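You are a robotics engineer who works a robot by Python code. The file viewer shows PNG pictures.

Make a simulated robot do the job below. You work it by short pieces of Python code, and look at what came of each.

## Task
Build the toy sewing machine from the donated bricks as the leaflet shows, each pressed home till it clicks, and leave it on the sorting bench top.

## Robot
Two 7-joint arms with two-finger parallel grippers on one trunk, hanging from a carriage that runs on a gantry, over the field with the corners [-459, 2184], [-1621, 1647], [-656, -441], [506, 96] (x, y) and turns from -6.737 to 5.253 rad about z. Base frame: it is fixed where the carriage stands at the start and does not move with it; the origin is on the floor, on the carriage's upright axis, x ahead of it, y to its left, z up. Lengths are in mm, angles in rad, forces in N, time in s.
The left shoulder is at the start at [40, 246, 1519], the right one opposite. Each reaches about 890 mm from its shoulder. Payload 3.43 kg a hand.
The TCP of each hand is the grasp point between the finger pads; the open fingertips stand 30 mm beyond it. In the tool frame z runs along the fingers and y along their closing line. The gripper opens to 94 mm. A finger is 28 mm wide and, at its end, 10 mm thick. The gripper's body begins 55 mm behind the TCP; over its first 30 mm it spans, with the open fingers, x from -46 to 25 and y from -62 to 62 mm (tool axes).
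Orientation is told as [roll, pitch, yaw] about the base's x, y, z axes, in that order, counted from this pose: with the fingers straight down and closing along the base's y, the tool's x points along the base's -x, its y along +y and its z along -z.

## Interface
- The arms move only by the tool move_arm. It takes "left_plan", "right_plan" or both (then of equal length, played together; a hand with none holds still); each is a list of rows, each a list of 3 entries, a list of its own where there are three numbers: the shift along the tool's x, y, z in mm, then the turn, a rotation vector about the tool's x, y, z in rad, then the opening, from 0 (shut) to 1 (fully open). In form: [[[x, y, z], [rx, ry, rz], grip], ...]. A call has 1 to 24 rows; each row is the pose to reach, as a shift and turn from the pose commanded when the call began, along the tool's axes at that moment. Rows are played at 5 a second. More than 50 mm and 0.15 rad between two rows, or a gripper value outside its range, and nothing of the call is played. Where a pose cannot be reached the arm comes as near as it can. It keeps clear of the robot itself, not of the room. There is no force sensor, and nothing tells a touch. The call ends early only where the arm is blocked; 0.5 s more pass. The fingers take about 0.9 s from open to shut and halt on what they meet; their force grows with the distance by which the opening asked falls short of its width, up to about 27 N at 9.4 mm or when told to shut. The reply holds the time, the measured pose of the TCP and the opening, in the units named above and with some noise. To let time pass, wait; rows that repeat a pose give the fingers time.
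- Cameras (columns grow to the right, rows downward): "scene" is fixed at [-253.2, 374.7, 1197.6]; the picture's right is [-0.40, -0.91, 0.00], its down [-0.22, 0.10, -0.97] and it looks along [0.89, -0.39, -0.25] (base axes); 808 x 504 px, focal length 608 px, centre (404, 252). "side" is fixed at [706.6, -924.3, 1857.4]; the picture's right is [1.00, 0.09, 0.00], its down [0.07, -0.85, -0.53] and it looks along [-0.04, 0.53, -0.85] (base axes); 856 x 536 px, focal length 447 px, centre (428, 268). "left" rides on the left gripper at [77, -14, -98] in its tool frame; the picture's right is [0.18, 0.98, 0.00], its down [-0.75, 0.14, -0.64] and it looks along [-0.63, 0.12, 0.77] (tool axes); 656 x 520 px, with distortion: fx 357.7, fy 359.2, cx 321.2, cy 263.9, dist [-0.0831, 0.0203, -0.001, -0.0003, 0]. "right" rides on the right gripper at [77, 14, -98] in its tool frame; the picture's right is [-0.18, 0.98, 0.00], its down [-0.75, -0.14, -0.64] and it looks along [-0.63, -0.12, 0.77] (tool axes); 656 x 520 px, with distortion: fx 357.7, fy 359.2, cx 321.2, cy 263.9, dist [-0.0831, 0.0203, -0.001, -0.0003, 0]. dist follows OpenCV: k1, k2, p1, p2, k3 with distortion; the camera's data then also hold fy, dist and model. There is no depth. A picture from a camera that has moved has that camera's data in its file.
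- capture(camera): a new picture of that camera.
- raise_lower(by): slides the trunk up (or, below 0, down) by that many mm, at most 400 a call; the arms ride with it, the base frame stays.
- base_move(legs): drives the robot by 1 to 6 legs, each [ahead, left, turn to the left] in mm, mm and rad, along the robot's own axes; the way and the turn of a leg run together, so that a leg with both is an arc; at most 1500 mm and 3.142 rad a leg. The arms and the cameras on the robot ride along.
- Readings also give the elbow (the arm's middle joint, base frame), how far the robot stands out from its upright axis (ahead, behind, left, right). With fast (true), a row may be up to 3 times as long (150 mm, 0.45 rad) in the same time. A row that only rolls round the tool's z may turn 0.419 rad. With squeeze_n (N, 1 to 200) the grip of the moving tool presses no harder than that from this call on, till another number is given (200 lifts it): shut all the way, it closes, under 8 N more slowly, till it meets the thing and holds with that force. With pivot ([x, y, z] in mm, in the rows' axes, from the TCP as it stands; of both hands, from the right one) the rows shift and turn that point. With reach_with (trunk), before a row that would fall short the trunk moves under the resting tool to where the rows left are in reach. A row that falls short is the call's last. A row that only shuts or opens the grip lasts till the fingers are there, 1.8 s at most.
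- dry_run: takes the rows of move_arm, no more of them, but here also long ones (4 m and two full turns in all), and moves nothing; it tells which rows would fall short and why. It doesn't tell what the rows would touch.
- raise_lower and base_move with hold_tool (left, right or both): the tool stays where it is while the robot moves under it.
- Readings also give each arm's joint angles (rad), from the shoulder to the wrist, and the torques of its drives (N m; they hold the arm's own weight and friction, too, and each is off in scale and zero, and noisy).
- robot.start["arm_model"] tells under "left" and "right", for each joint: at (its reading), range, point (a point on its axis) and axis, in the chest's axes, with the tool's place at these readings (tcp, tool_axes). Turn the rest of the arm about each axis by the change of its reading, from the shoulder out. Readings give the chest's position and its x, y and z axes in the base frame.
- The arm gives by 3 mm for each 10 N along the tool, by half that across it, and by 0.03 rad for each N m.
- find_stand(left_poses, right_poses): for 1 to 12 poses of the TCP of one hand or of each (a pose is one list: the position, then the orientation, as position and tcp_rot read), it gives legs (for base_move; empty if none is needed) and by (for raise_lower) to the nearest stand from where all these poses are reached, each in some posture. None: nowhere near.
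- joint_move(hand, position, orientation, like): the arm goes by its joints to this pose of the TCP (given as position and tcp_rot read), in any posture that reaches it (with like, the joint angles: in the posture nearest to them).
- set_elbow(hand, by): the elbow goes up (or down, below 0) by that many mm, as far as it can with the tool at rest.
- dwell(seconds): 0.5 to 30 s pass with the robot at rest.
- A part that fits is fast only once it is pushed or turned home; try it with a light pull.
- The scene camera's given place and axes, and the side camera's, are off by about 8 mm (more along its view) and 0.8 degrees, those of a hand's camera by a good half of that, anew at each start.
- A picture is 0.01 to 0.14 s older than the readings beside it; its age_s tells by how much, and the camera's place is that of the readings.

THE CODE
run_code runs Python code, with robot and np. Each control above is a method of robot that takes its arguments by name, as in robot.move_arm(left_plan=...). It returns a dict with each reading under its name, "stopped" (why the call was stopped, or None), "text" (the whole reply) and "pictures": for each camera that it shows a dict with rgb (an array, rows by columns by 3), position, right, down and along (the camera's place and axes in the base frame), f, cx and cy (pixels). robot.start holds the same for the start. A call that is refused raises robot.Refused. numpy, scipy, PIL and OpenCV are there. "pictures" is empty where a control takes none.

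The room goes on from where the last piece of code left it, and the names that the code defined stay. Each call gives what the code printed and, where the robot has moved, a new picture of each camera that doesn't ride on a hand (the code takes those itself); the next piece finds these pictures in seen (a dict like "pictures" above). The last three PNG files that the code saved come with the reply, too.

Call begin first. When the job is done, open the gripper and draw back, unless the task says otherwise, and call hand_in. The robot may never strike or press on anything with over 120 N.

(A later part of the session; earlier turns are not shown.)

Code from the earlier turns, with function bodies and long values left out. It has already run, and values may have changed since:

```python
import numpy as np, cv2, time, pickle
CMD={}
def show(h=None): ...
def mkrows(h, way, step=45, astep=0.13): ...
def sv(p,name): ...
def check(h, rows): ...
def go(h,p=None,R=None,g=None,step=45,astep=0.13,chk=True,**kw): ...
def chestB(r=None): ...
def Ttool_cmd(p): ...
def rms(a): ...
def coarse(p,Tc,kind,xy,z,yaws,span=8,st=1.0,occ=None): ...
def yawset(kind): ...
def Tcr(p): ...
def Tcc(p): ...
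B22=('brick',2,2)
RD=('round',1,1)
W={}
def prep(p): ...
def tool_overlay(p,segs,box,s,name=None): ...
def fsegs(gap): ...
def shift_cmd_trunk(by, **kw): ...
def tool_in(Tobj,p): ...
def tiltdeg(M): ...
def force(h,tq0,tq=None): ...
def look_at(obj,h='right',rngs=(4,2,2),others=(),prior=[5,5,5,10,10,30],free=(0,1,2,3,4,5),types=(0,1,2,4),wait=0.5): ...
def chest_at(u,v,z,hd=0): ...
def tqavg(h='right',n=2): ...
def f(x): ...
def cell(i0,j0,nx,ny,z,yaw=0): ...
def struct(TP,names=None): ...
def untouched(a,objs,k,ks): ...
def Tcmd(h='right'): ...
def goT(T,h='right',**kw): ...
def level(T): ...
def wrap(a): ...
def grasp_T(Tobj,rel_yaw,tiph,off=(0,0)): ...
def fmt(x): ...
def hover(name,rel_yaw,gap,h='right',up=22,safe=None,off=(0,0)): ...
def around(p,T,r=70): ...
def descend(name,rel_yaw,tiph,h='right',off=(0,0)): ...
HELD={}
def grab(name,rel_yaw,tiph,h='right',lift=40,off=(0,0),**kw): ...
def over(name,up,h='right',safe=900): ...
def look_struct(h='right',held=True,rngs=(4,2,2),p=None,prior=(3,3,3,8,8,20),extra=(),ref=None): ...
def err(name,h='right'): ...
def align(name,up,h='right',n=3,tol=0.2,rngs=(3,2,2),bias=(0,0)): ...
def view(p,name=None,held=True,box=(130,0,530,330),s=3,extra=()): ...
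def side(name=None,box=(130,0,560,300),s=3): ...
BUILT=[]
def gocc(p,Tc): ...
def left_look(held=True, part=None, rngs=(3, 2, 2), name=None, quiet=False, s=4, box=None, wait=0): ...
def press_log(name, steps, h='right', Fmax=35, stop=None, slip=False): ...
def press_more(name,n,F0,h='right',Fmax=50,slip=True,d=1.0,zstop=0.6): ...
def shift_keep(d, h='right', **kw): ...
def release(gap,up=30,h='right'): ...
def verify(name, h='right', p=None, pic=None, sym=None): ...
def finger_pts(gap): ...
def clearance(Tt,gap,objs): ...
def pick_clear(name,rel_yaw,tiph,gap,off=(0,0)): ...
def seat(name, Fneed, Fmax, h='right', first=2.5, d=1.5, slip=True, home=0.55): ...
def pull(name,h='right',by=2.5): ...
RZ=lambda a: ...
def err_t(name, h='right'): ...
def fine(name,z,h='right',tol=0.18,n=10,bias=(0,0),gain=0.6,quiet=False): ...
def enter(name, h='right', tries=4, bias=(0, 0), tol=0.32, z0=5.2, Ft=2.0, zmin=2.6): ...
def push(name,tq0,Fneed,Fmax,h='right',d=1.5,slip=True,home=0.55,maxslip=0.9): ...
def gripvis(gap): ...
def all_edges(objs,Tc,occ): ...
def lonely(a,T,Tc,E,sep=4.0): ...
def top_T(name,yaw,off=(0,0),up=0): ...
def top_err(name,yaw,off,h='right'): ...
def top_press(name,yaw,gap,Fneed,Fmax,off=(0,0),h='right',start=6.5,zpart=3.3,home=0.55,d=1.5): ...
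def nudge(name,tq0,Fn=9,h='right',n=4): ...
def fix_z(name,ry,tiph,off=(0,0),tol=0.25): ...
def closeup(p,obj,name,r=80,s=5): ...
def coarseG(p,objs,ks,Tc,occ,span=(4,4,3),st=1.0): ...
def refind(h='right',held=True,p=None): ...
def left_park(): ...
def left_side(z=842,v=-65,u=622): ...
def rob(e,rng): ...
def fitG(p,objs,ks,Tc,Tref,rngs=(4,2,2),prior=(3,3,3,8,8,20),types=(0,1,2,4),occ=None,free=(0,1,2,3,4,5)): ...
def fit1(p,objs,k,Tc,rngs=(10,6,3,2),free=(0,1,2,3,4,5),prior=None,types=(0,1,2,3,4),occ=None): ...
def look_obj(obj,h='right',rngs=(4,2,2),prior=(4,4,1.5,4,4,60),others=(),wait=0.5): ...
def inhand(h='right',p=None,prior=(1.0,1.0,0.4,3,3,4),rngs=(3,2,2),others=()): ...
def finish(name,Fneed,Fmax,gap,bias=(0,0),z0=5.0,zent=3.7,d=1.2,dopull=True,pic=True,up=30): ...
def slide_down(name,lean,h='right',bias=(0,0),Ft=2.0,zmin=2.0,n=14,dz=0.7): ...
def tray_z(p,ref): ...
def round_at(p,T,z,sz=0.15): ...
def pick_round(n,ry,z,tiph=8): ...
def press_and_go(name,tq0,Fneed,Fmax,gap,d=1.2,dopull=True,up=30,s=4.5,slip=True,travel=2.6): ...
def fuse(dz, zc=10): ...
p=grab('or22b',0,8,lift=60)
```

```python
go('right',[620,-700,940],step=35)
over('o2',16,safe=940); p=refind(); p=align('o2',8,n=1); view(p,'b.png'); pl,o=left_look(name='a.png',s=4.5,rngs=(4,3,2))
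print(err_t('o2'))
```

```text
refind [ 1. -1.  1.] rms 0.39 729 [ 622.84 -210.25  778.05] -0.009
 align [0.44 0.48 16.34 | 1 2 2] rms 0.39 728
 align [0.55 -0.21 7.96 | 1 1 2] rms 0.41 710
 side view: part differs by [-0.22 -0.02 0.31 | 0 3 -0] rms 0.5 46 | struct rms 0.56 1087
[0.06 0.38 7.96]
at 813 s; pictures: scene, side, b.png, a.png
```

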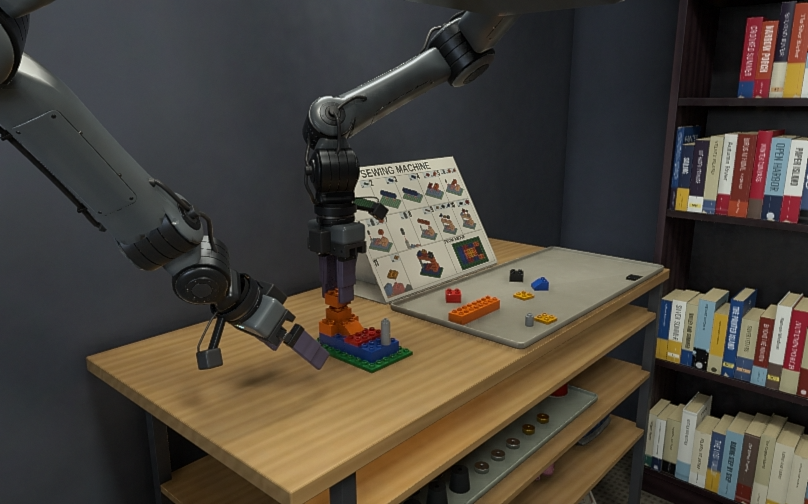

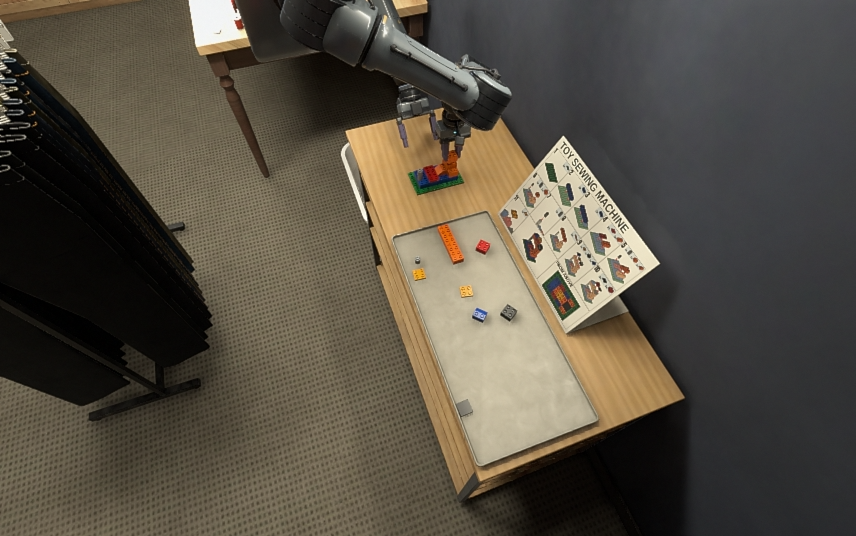

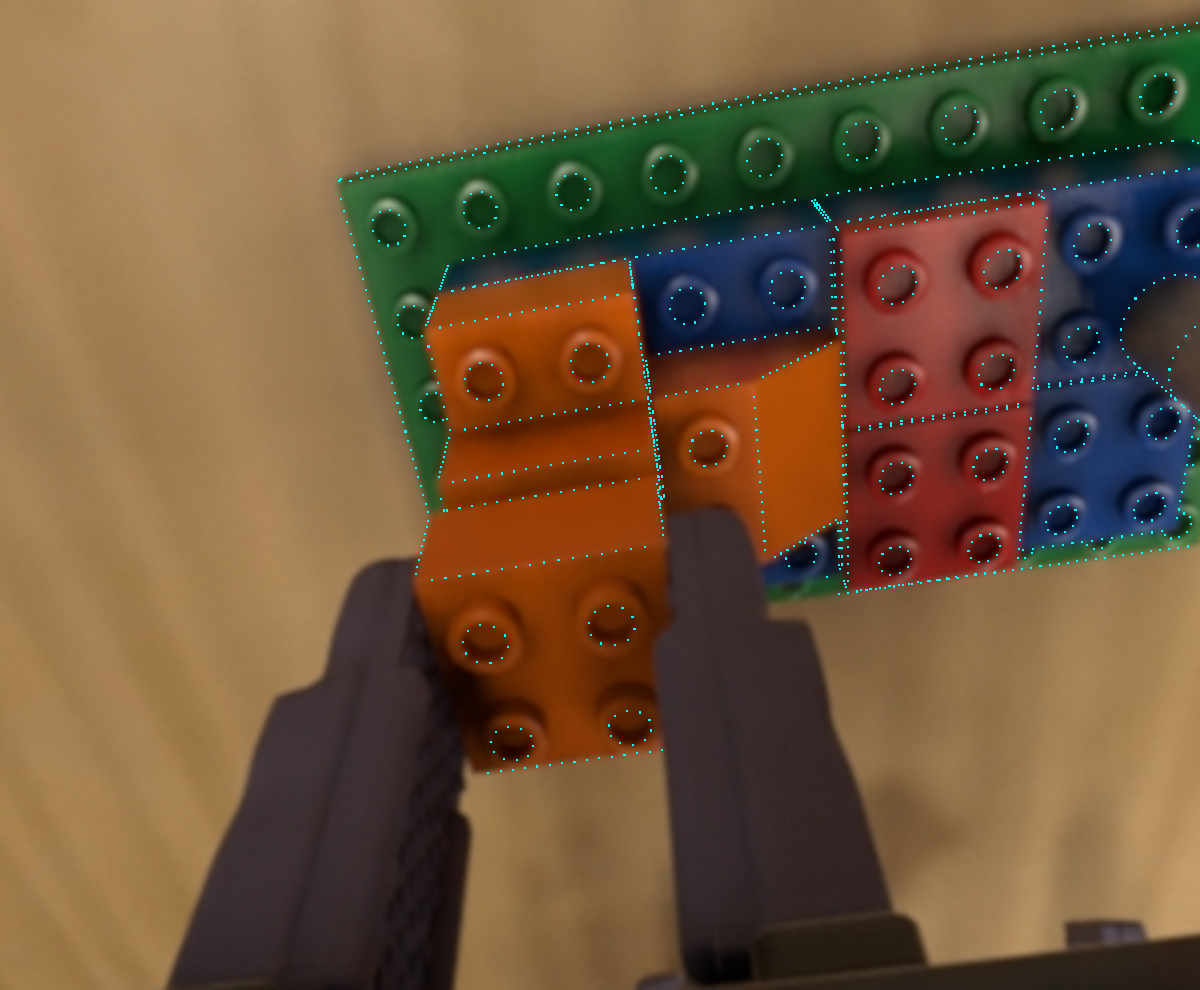

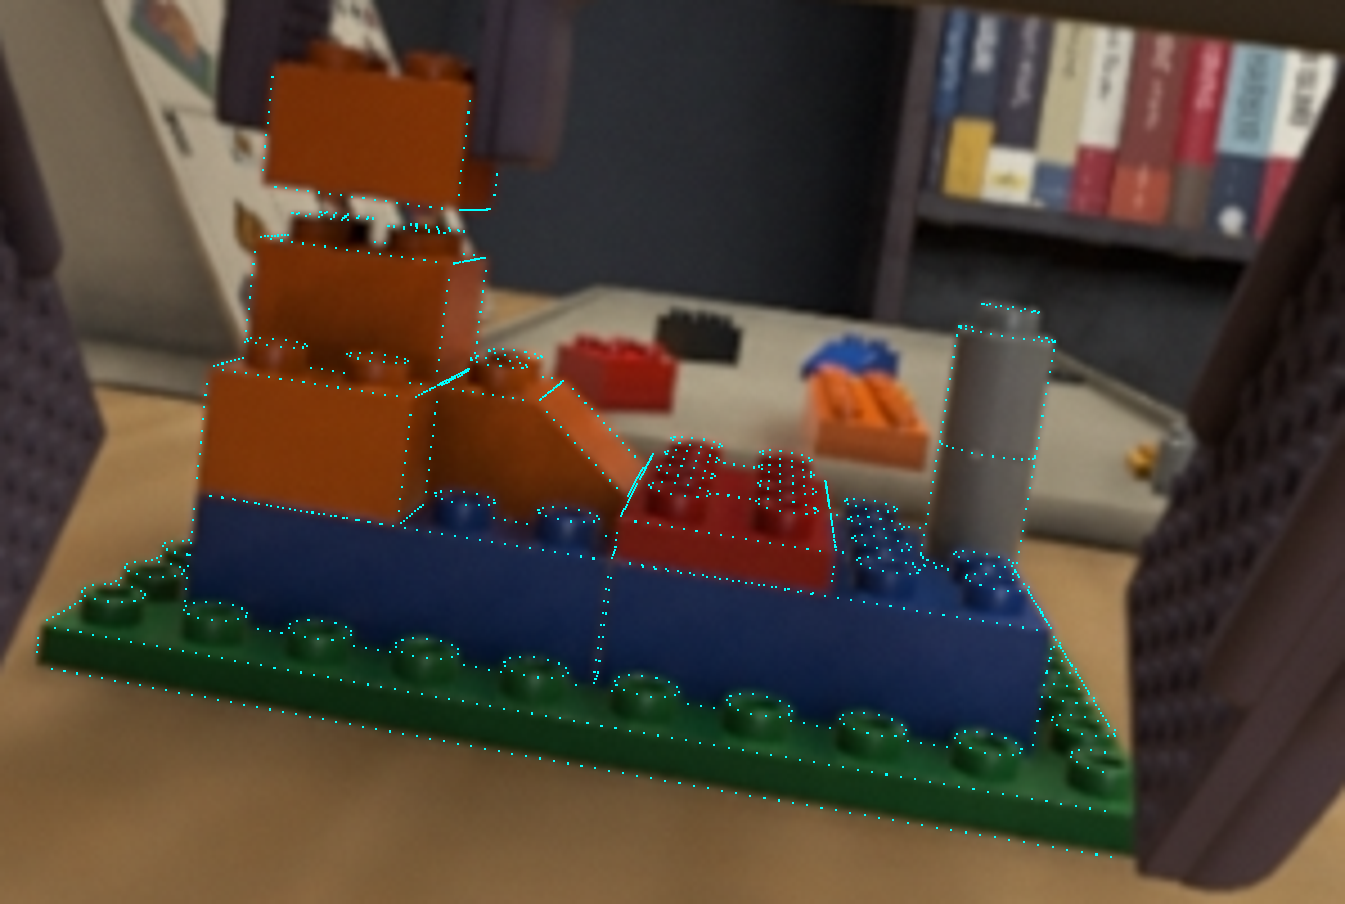

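```python
ok=finish('o2',26,35,46,bias=(0.1,0.0),dopull=True); print(ok,BUILT)
```

```text
fine (0.06 0.30 3.04) (0.05 0.30 -0.04) (0.06 0.19 -0.04) | [0.36 -0.31 4.96 | 0 0 1] rms 0.44
 down (0.04 0.25 4.99 F-0.3) (0.03 0.23 3.91 F0.1) (0.05 0.20 3.93 F-0.4) (-0.13 -0.07 3.32 F2.2)
   (-0.00 -0.04 2.98) F 5.1 give 1.5 slip -0.01 rms 0.41
   (-0.01 0.02 2.74) F 9.6 give 2.4 slip 0.00 rms 0.41
   (0.01 0.04 2.42) F 12.7 give 3.4 slip 0.08 rms 0.42
   (-0.00 0.04 2.41) F 13.9 give 4.5 slip 0.04 rms 0.41
   (-0.00 0.04 0.27) F 12.1 give 3.6 slip -0.04 rms 0.4
   (0.01 0.04 -0.05) F 15.5 give 4.4 slip -0.06 rms 0.39
   (0.03 0.05 -0.06) F 16.5 give 5.6 slip -0.08 rms 0.39
   (0.06 0.04 -0.16) F 23.4 give 6.7 slip -0.07 rms 0.4
   (0.06 0.05 -0.19) F 26.6 give 7.8 slip -0.07 rms 0.39
  unloaded [0.19 -0.17 -0.13 | -1 3 -1] F [ 0.1 -0.   0.1] HOME
  light pull: part moved on its studs by 0.02 back at [0.17 -0.18 -0.14 | -0 2 -0]
verify o2 [-0.03 -0.07 0.42 | 9 6 1] rms 0.34 133 | rest 0.38 720 plate at [ 623.06 -210.68  777.94] -0.008
True ['A', 'B', 'C', 'D', 'r1', 'r2', 'o24', 'oS', 'o1', 'n1', 'n2', 'o2']
at 835 s; pictures: scene, side, b.png, a.png
```

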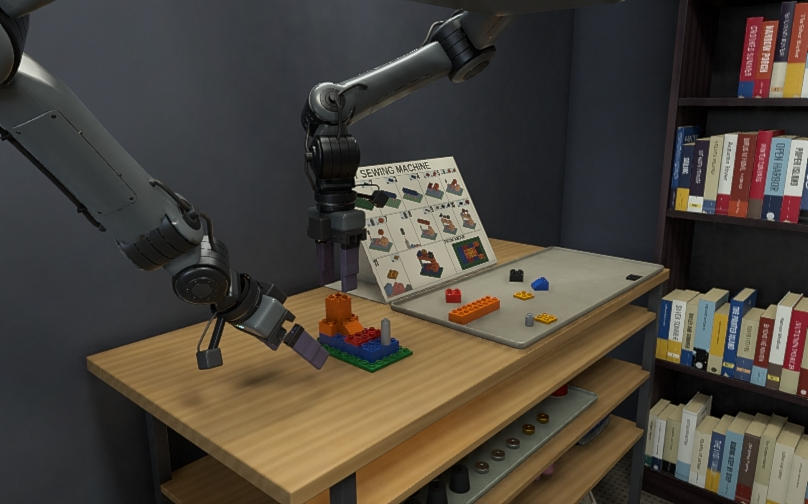

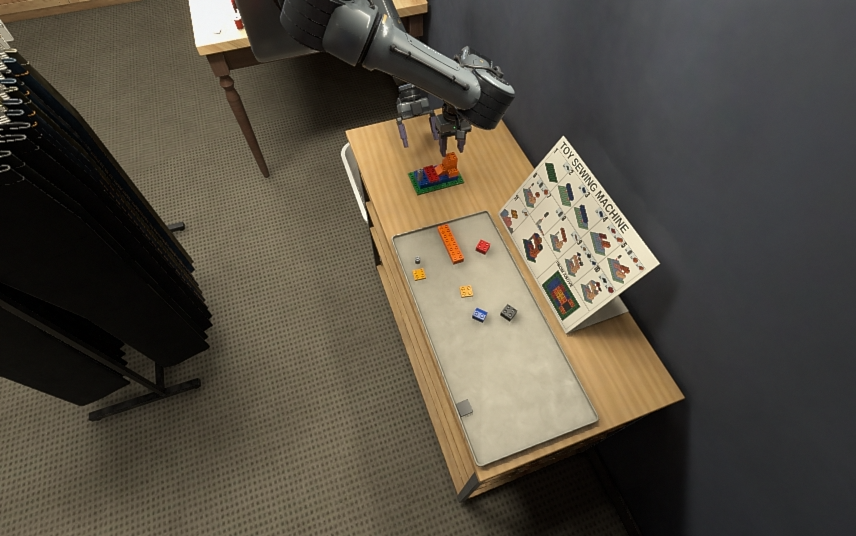

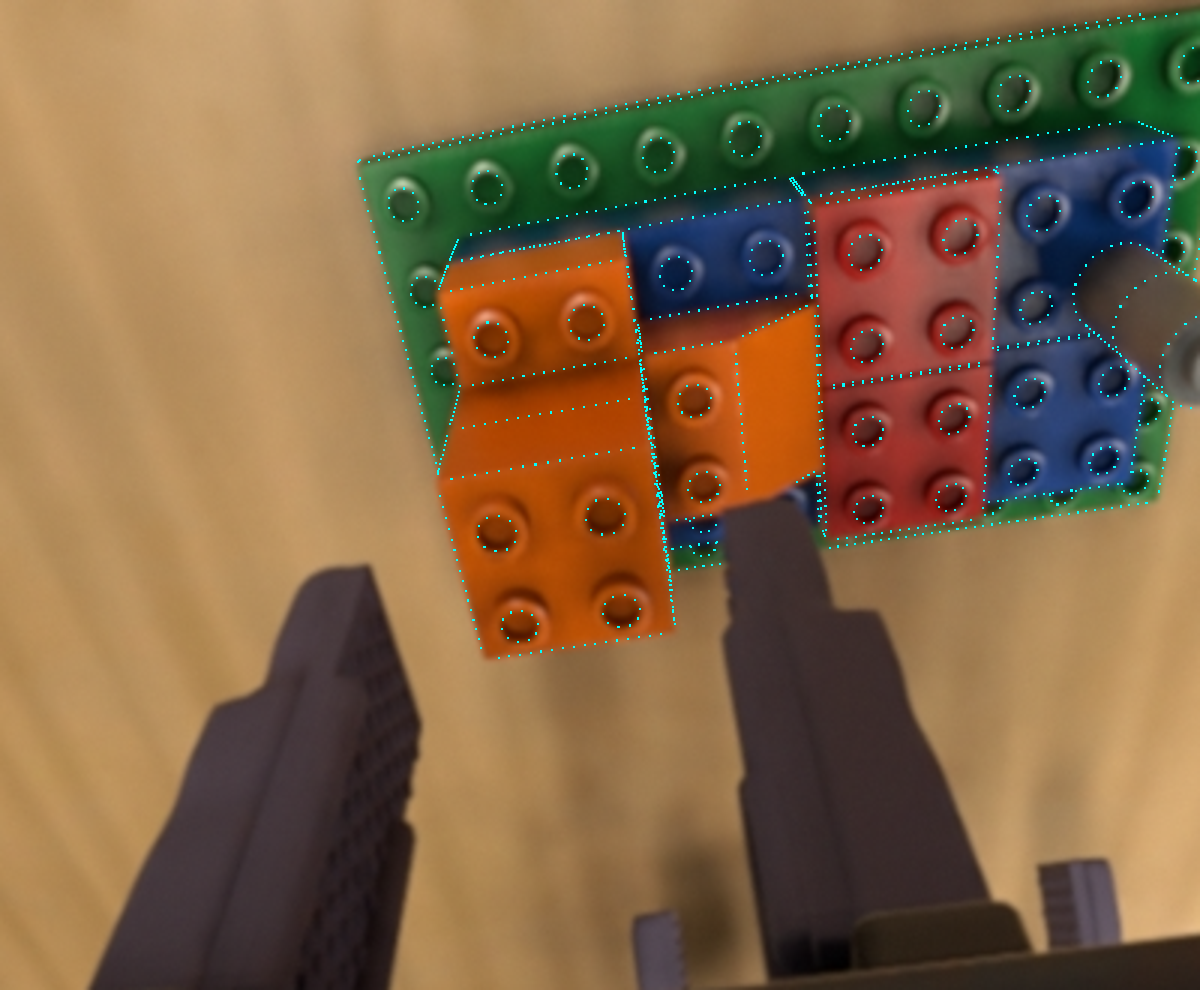

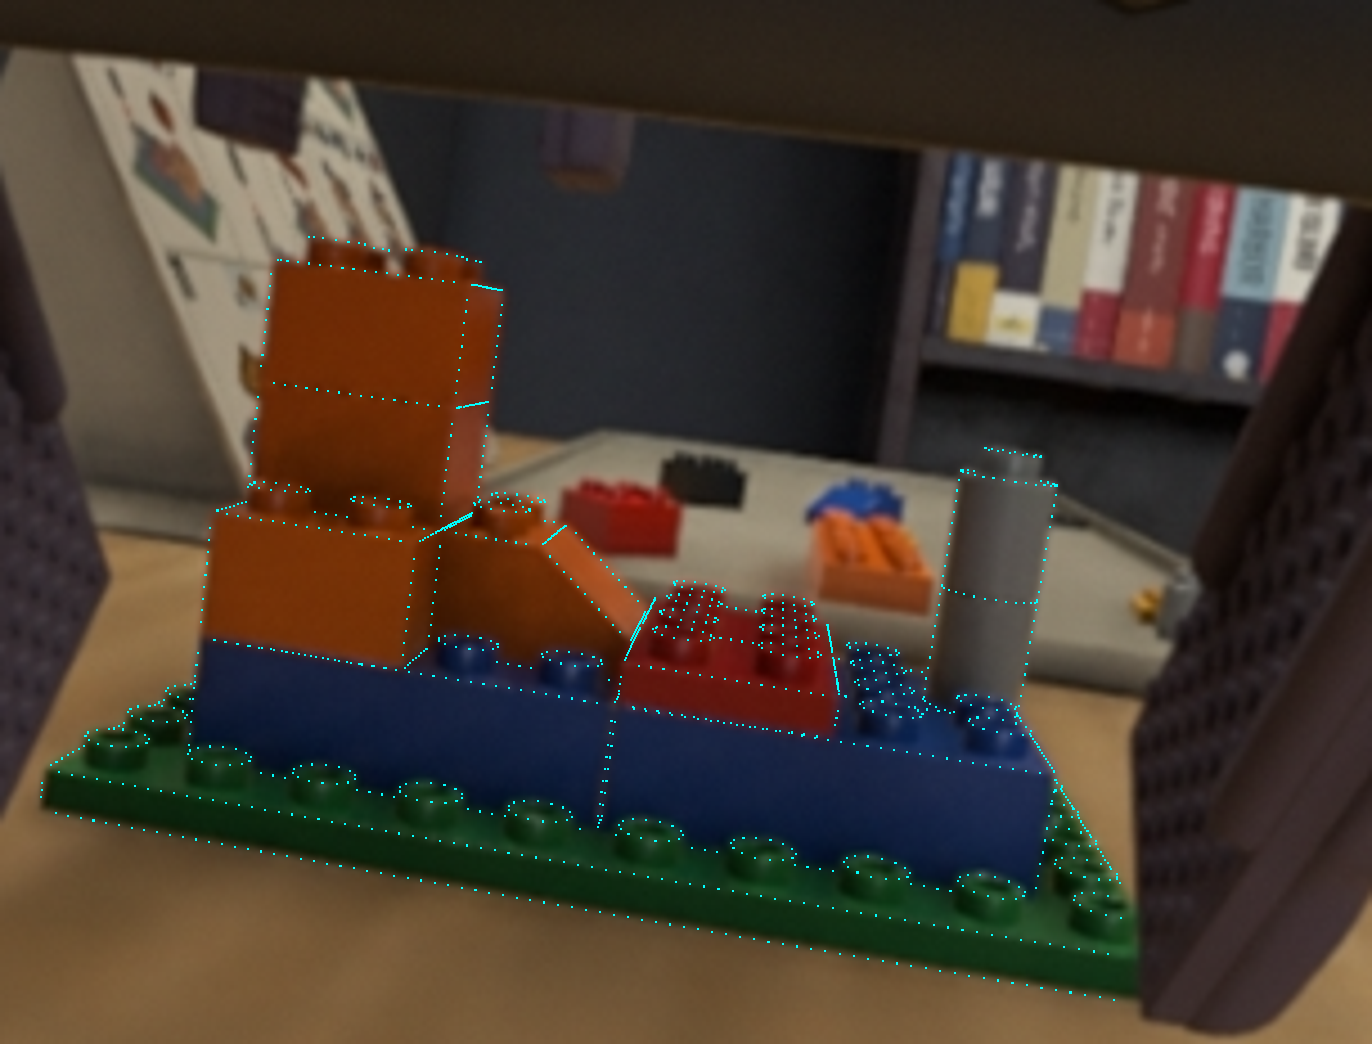

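```python
p=hover('g1',np.pi/2,30,up=14,safe=945); z=tray_z(p,'yelA'); z2=tray_z(p,'or28'); closeup(p,W['g1'],'c.png')
go('left',[622,-60,865],step=15); refind('left'); pl,o=left_look(held=False,name='a.png',s=4,rngs=(4,3,2))
```

```text
hover g1 [ 463.45 -495.41  780.71] -0.0 moved [0.94 -3.87 -1.29 | 0 -1 0] rms 0.46 64
tray z [ 453.19 -538.09  782.16] 0.47
tray z [ 570.92 -474.28  782.37] 0.31
at 840 s; pictures: scene, side, c.png, a.png
```

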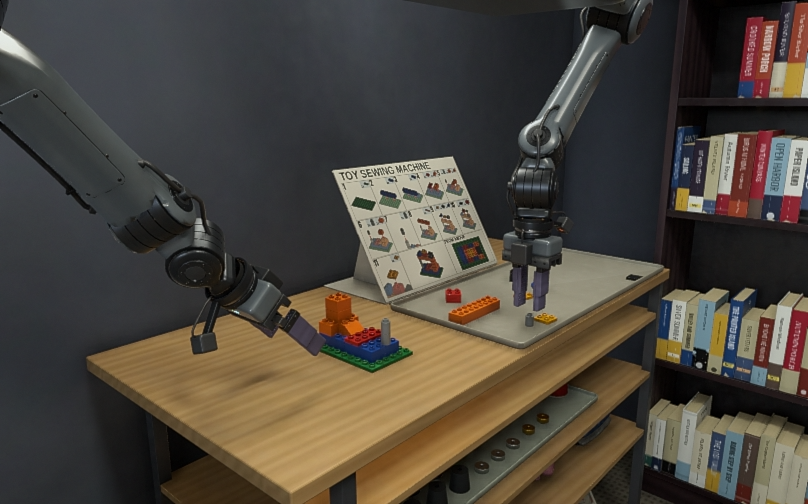

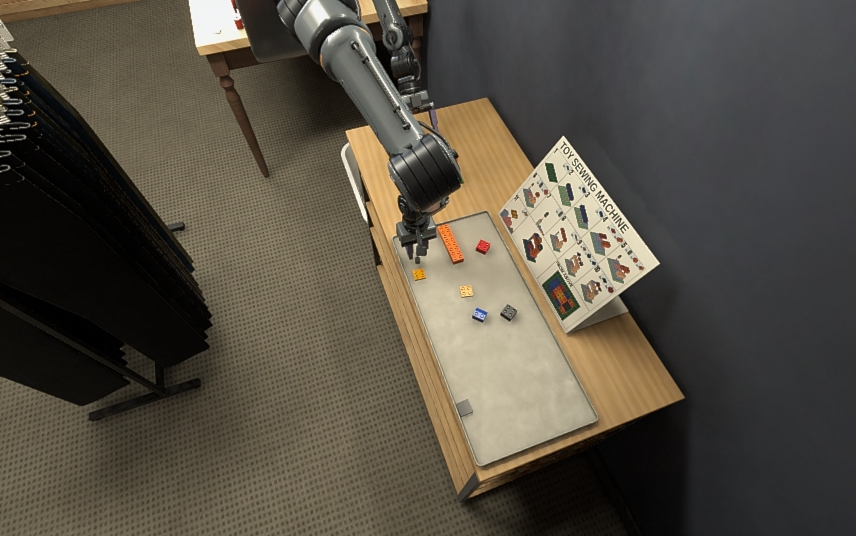

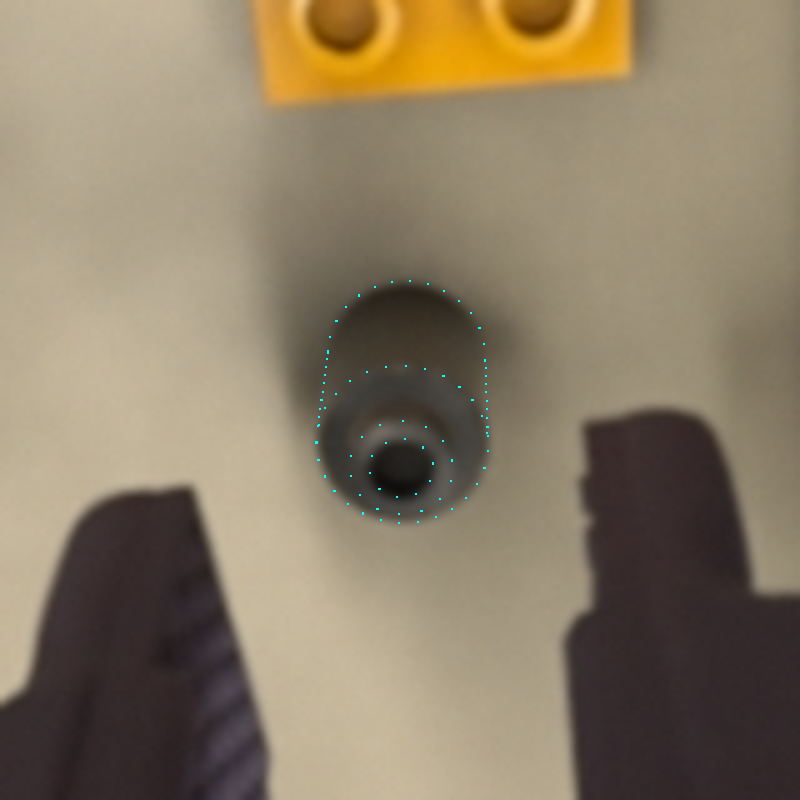

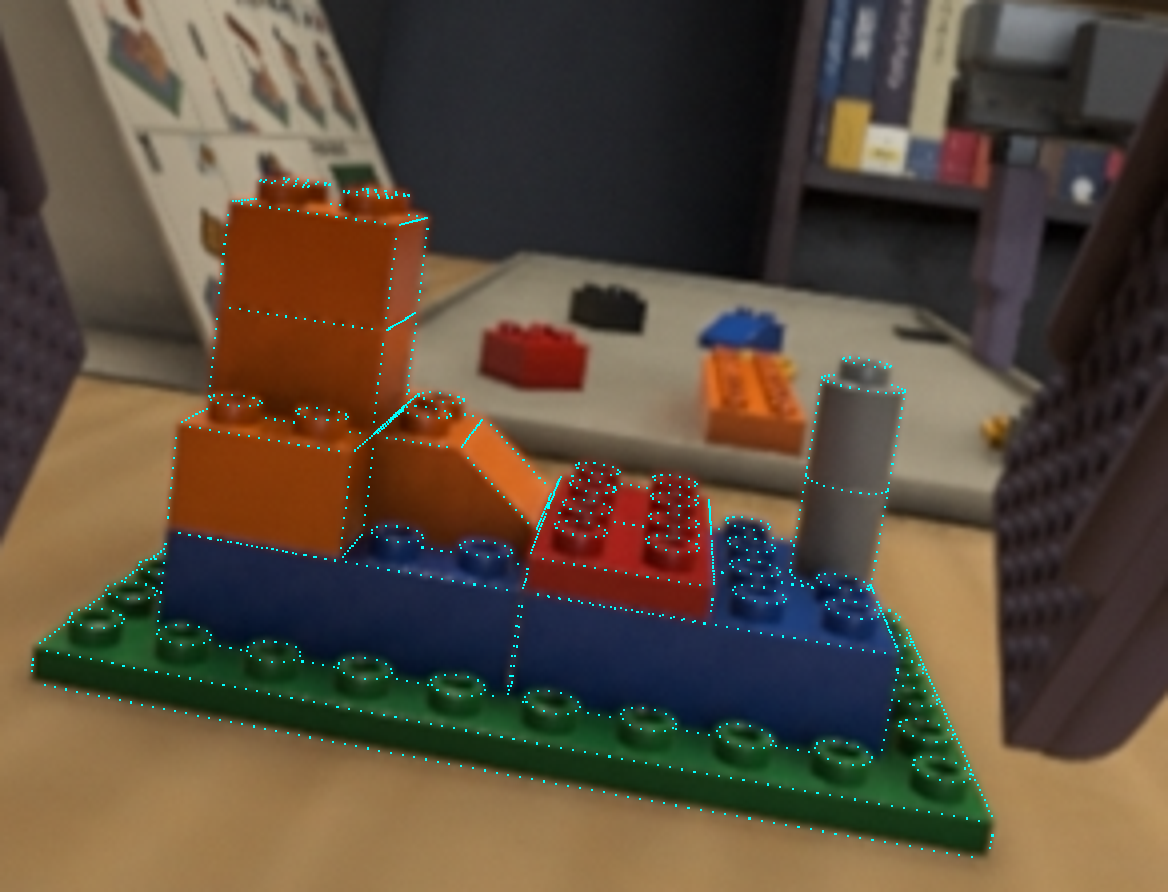

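```python
p=pick_round('g1',np.pi/2,782.6); closeup(p,(RD,Ttool_cmd(p)@HELD['M']),'c.png'); p_in=p
over('n3',16,safe=945); p=refind(); p=align('n3',8,n=1); view(p,'b.png'); pl,o=left_look(name='a.png',s=4.5,rngs=(4,3,2))
print(err_t('n3'))
```

```text
[ 463.24 -496.33  782.5 ] 0.51
at grasp [0.08 -0.24 0.03 | 0 0 0] 0.61
in hand vs ideal [-0.07 0.69 -0.36 | 1 -0 0] rms 0.42 27 gap 14.6
 refind [ 0.  0. -1.] rms 0.33 728 [ 622.45 -211.    778.03] -0.006
 align [0.40 0.25 15.82 | 1 -3 -2] rms 0.34 728
 align [-0.71 0.16 8.03 | 2 -3 -2] rms 0.32 717
 side view: part differs by [0.15 -0.00 0.75 | -0 3 0] rms 0.26 37 | struct rms 0.49 1318
[-0.87 -0.01  8.03]
at 852 s; pictures: scene, side, c.png, b.png, a.png
```

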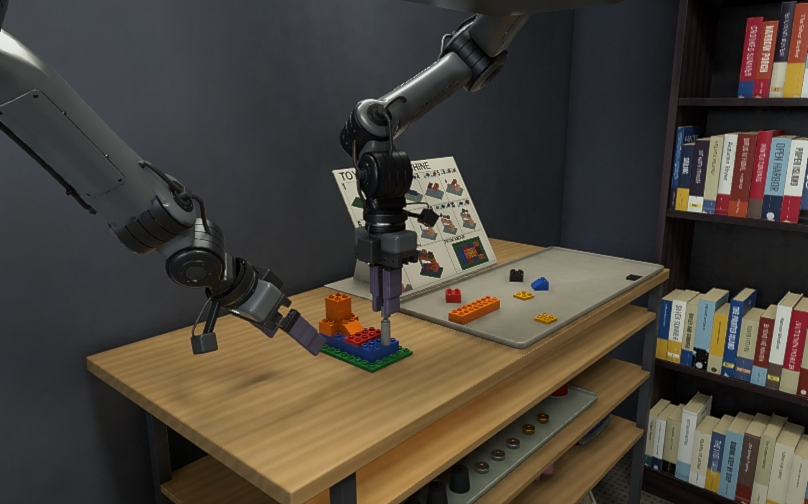

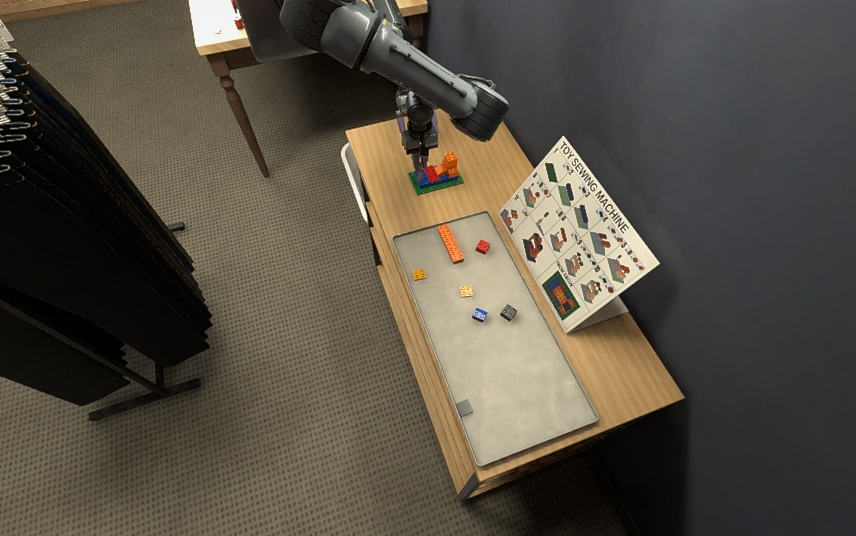

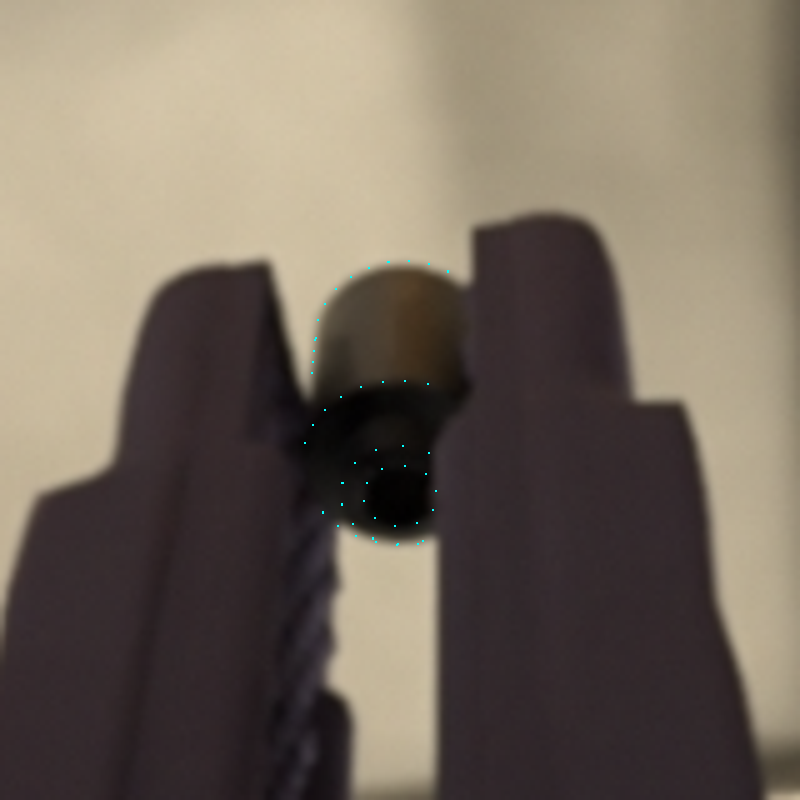

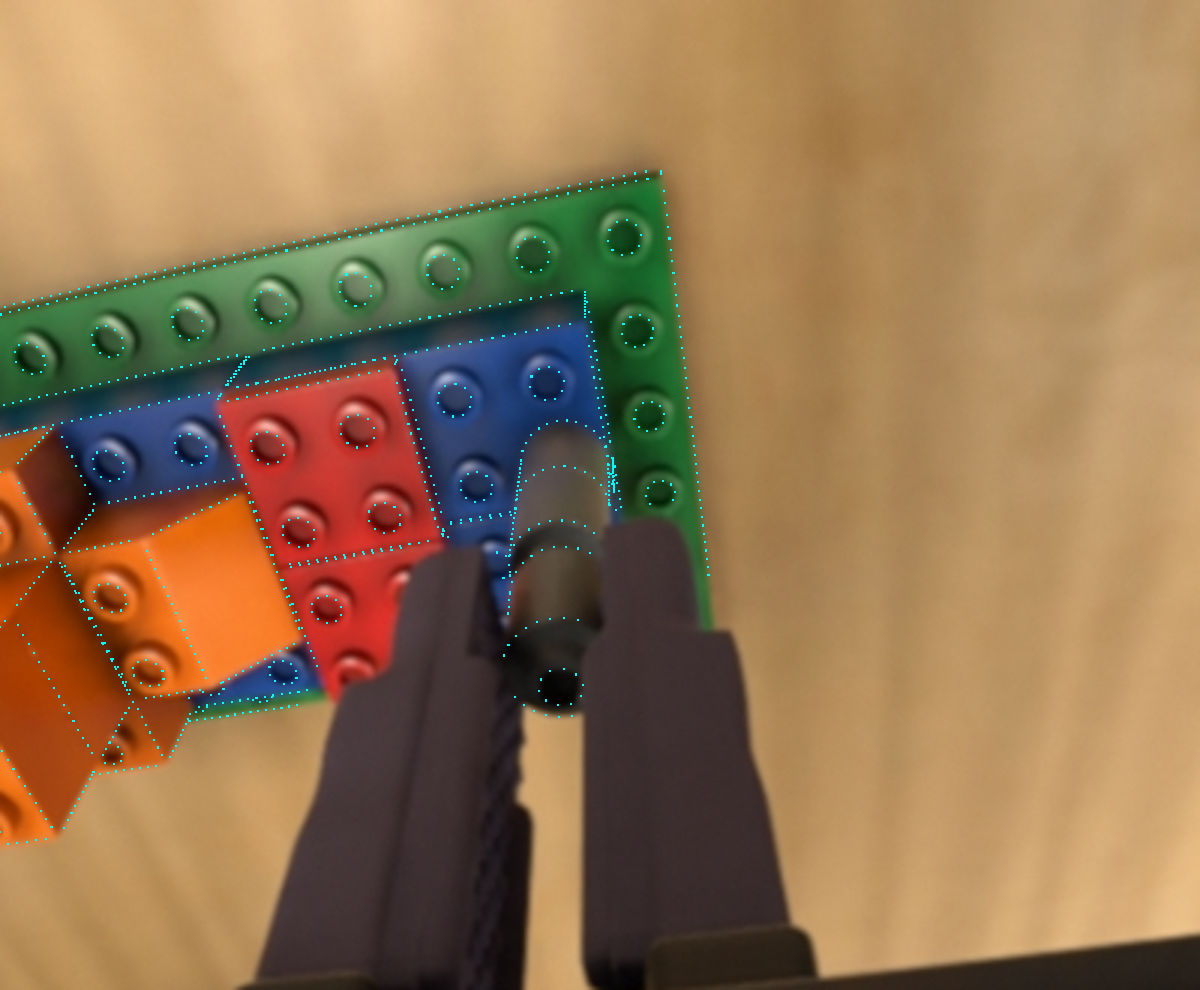

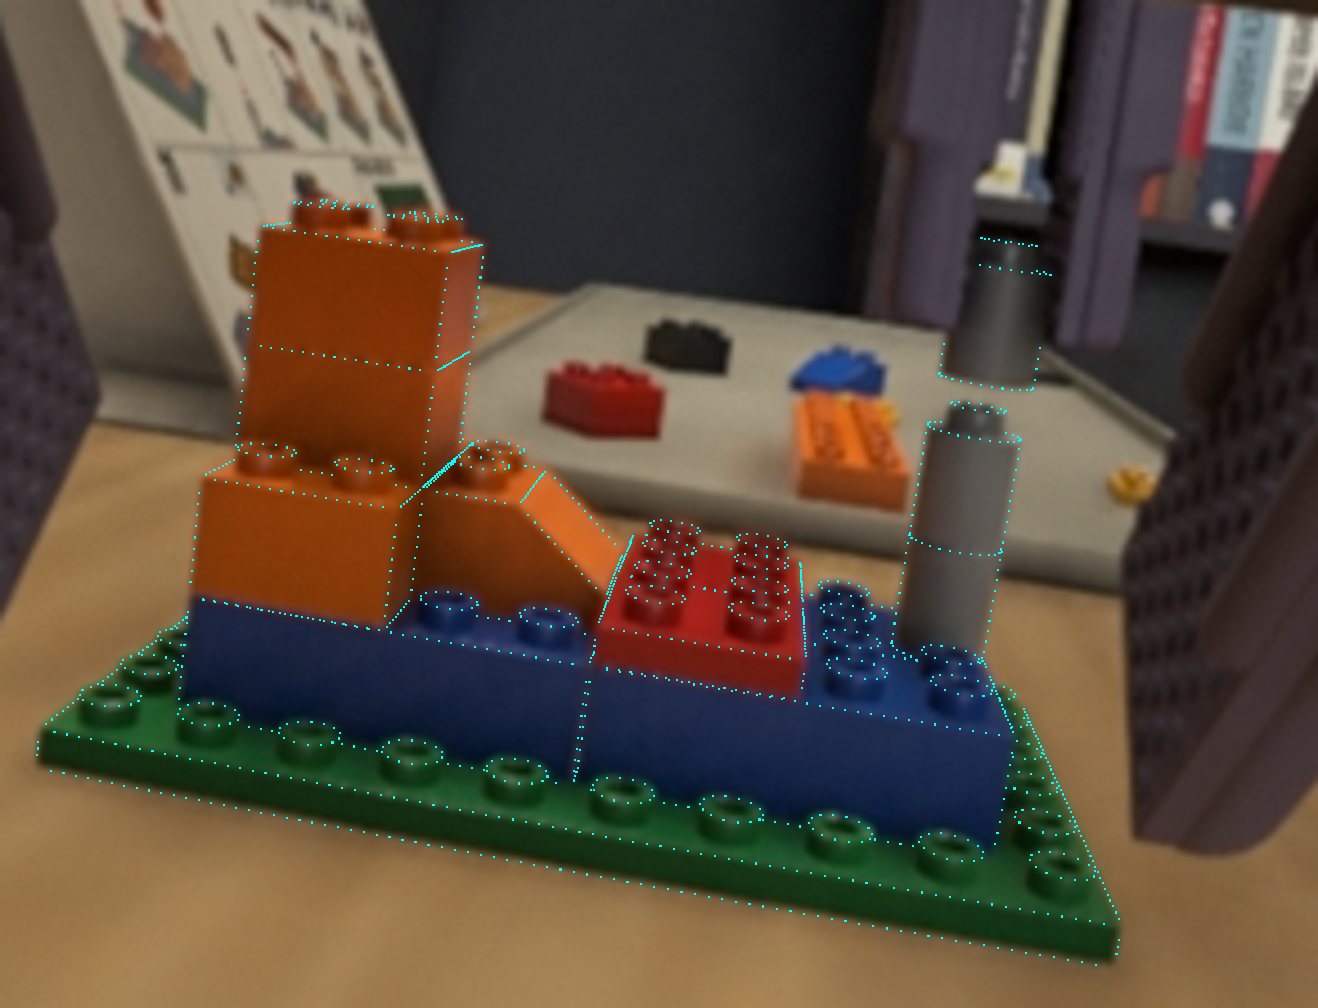

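```python
fuse(0.35)
tq0,F=enter('n3',bias=(-0.2,0.0),z0=5.0,zmin=2.0,Ft=1.8); print(err_t('n3'),F)
pl,o=left_look(name='a.png',s=4.5,rngs=(3,2))
```

```text
in hand now [-0.12 0.47 -0.01 | 1 -0 0]
 fine (-0.59 -0.27 3.43) (0.03 0.21 -0.15) | [-0.02 0.38 4.85 | 1 -3 -2] rms 0.32
 down (0.02 0.12 4.81 F0.1) (-0.16 -0.05 3.78 F-0.4) (-0.09 -0.07 3.82 F-0.0) (-0.05 -0.18 3.08 F1.5) (-0.02 -0.18 2.87 F3.4)
[-0.22 -0.18  2.87] [-0.13 -0.26  3.38]
 side view: part differs by [0.13 -0.00 0.44 | 0 0 0] rms 0.28 26 | struct rms 0.51 1315
at 859 s; pictures: scene, side, a.png
```

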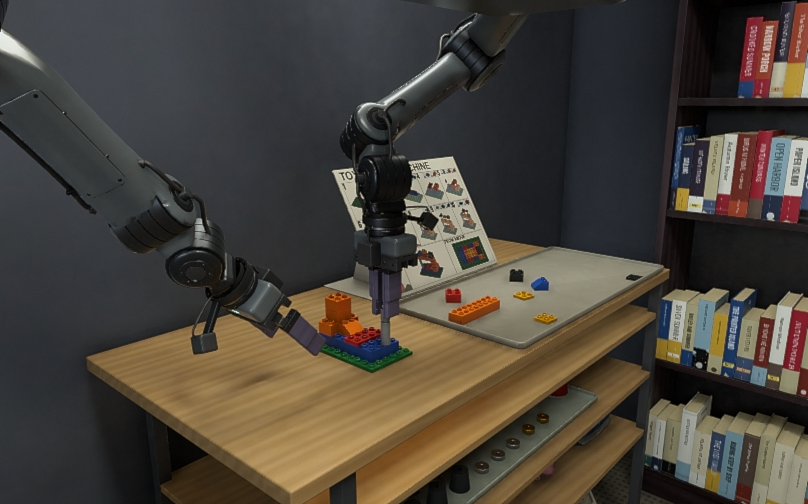

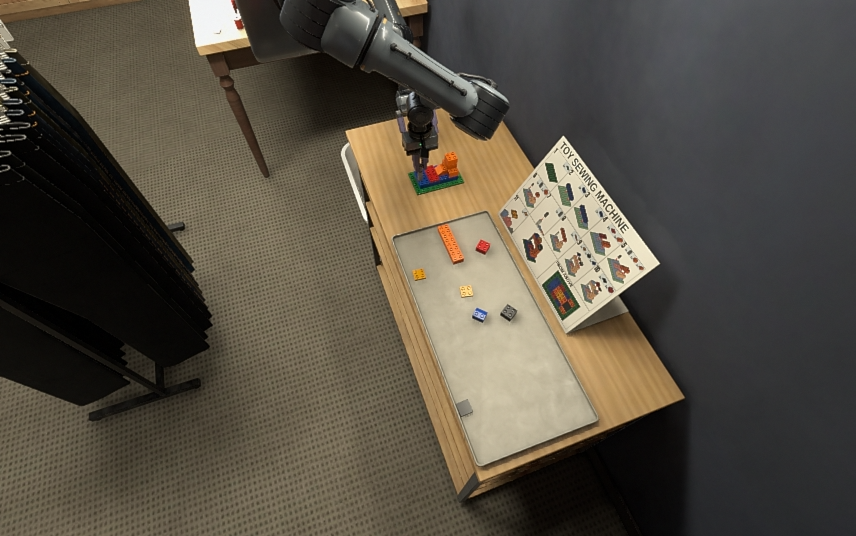

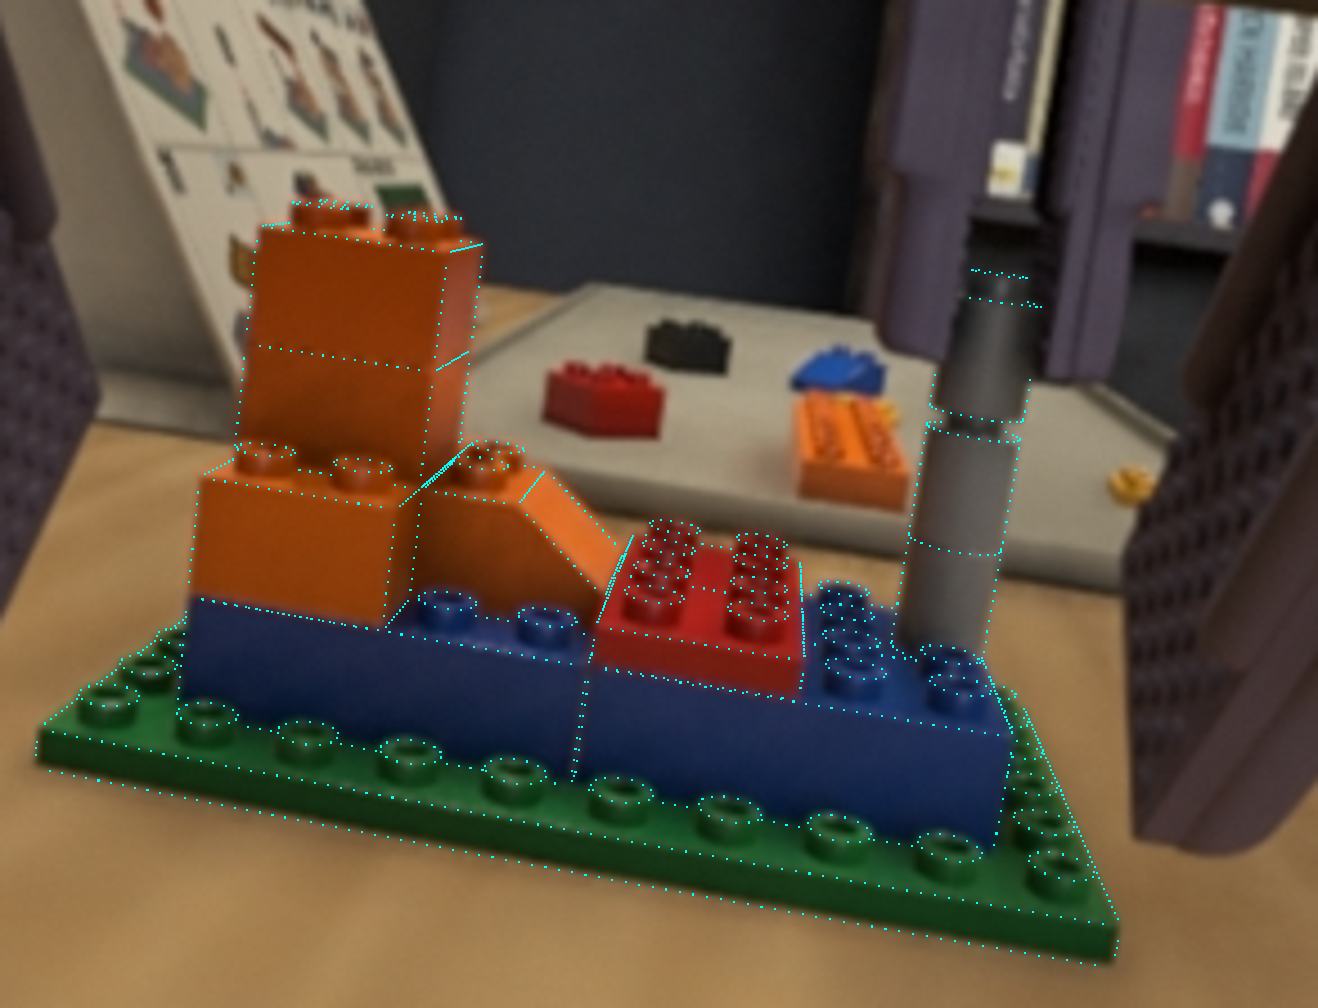

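```python
ok=press_and_go('n3',tq0,15,22,28,d=1.0,dopull=False,slip=False,travel=2.5); print(ok,BUILT)
```

```text
(-0.23 -0.17 2.02) F 4.4 give 1.1 slip 0.00 rms 0.32
   (-0.24 -0.18 1.12) F 5.4 give 1.3 slip 0.00 rms 0.31
   (-0.24 -0.16 0.26) F 4.7 give 1.4 slip 0.00 rms 0.31
   (-0.24 -0.16 -0.16) F 6.7 give 2.0 slip 0.00 rms 0.32
   (-0.21 -0.15 -0.21) F 11.9 give 2.9 slip 0.00 rms 0.31
   (-0.22 -0.15 -0.21) F 11.4 give 3.9 slip 0.00 rms 0.31
   (-0.18 -0.14 -0.23) F 14.7 give 4.8 slip 0.00 rms 0.33
   (-0.14 -0.08 -0.29) F 21.9 give 5.8 slip 0.00 rms 0.33
  unloaded [-0.06 0.06 -0.11 | 2 -3 -1] F [0.1 0.  0.5] HOME
verify n3 [0.01 -0.01 -0.43 | -4 -3 -0] rms 0.46 49 | rest 0.34 725 plate at [ 622.7  -210.88  777.85] -0.005
True ['A', 'B', 'C', 'D', 'r1', 'r2', 'o24', 'oS', 'o1', 'n1', 'n2', 'o2', 'n3']
at 871 s; pictures: scene, side, b.png, a.png
```

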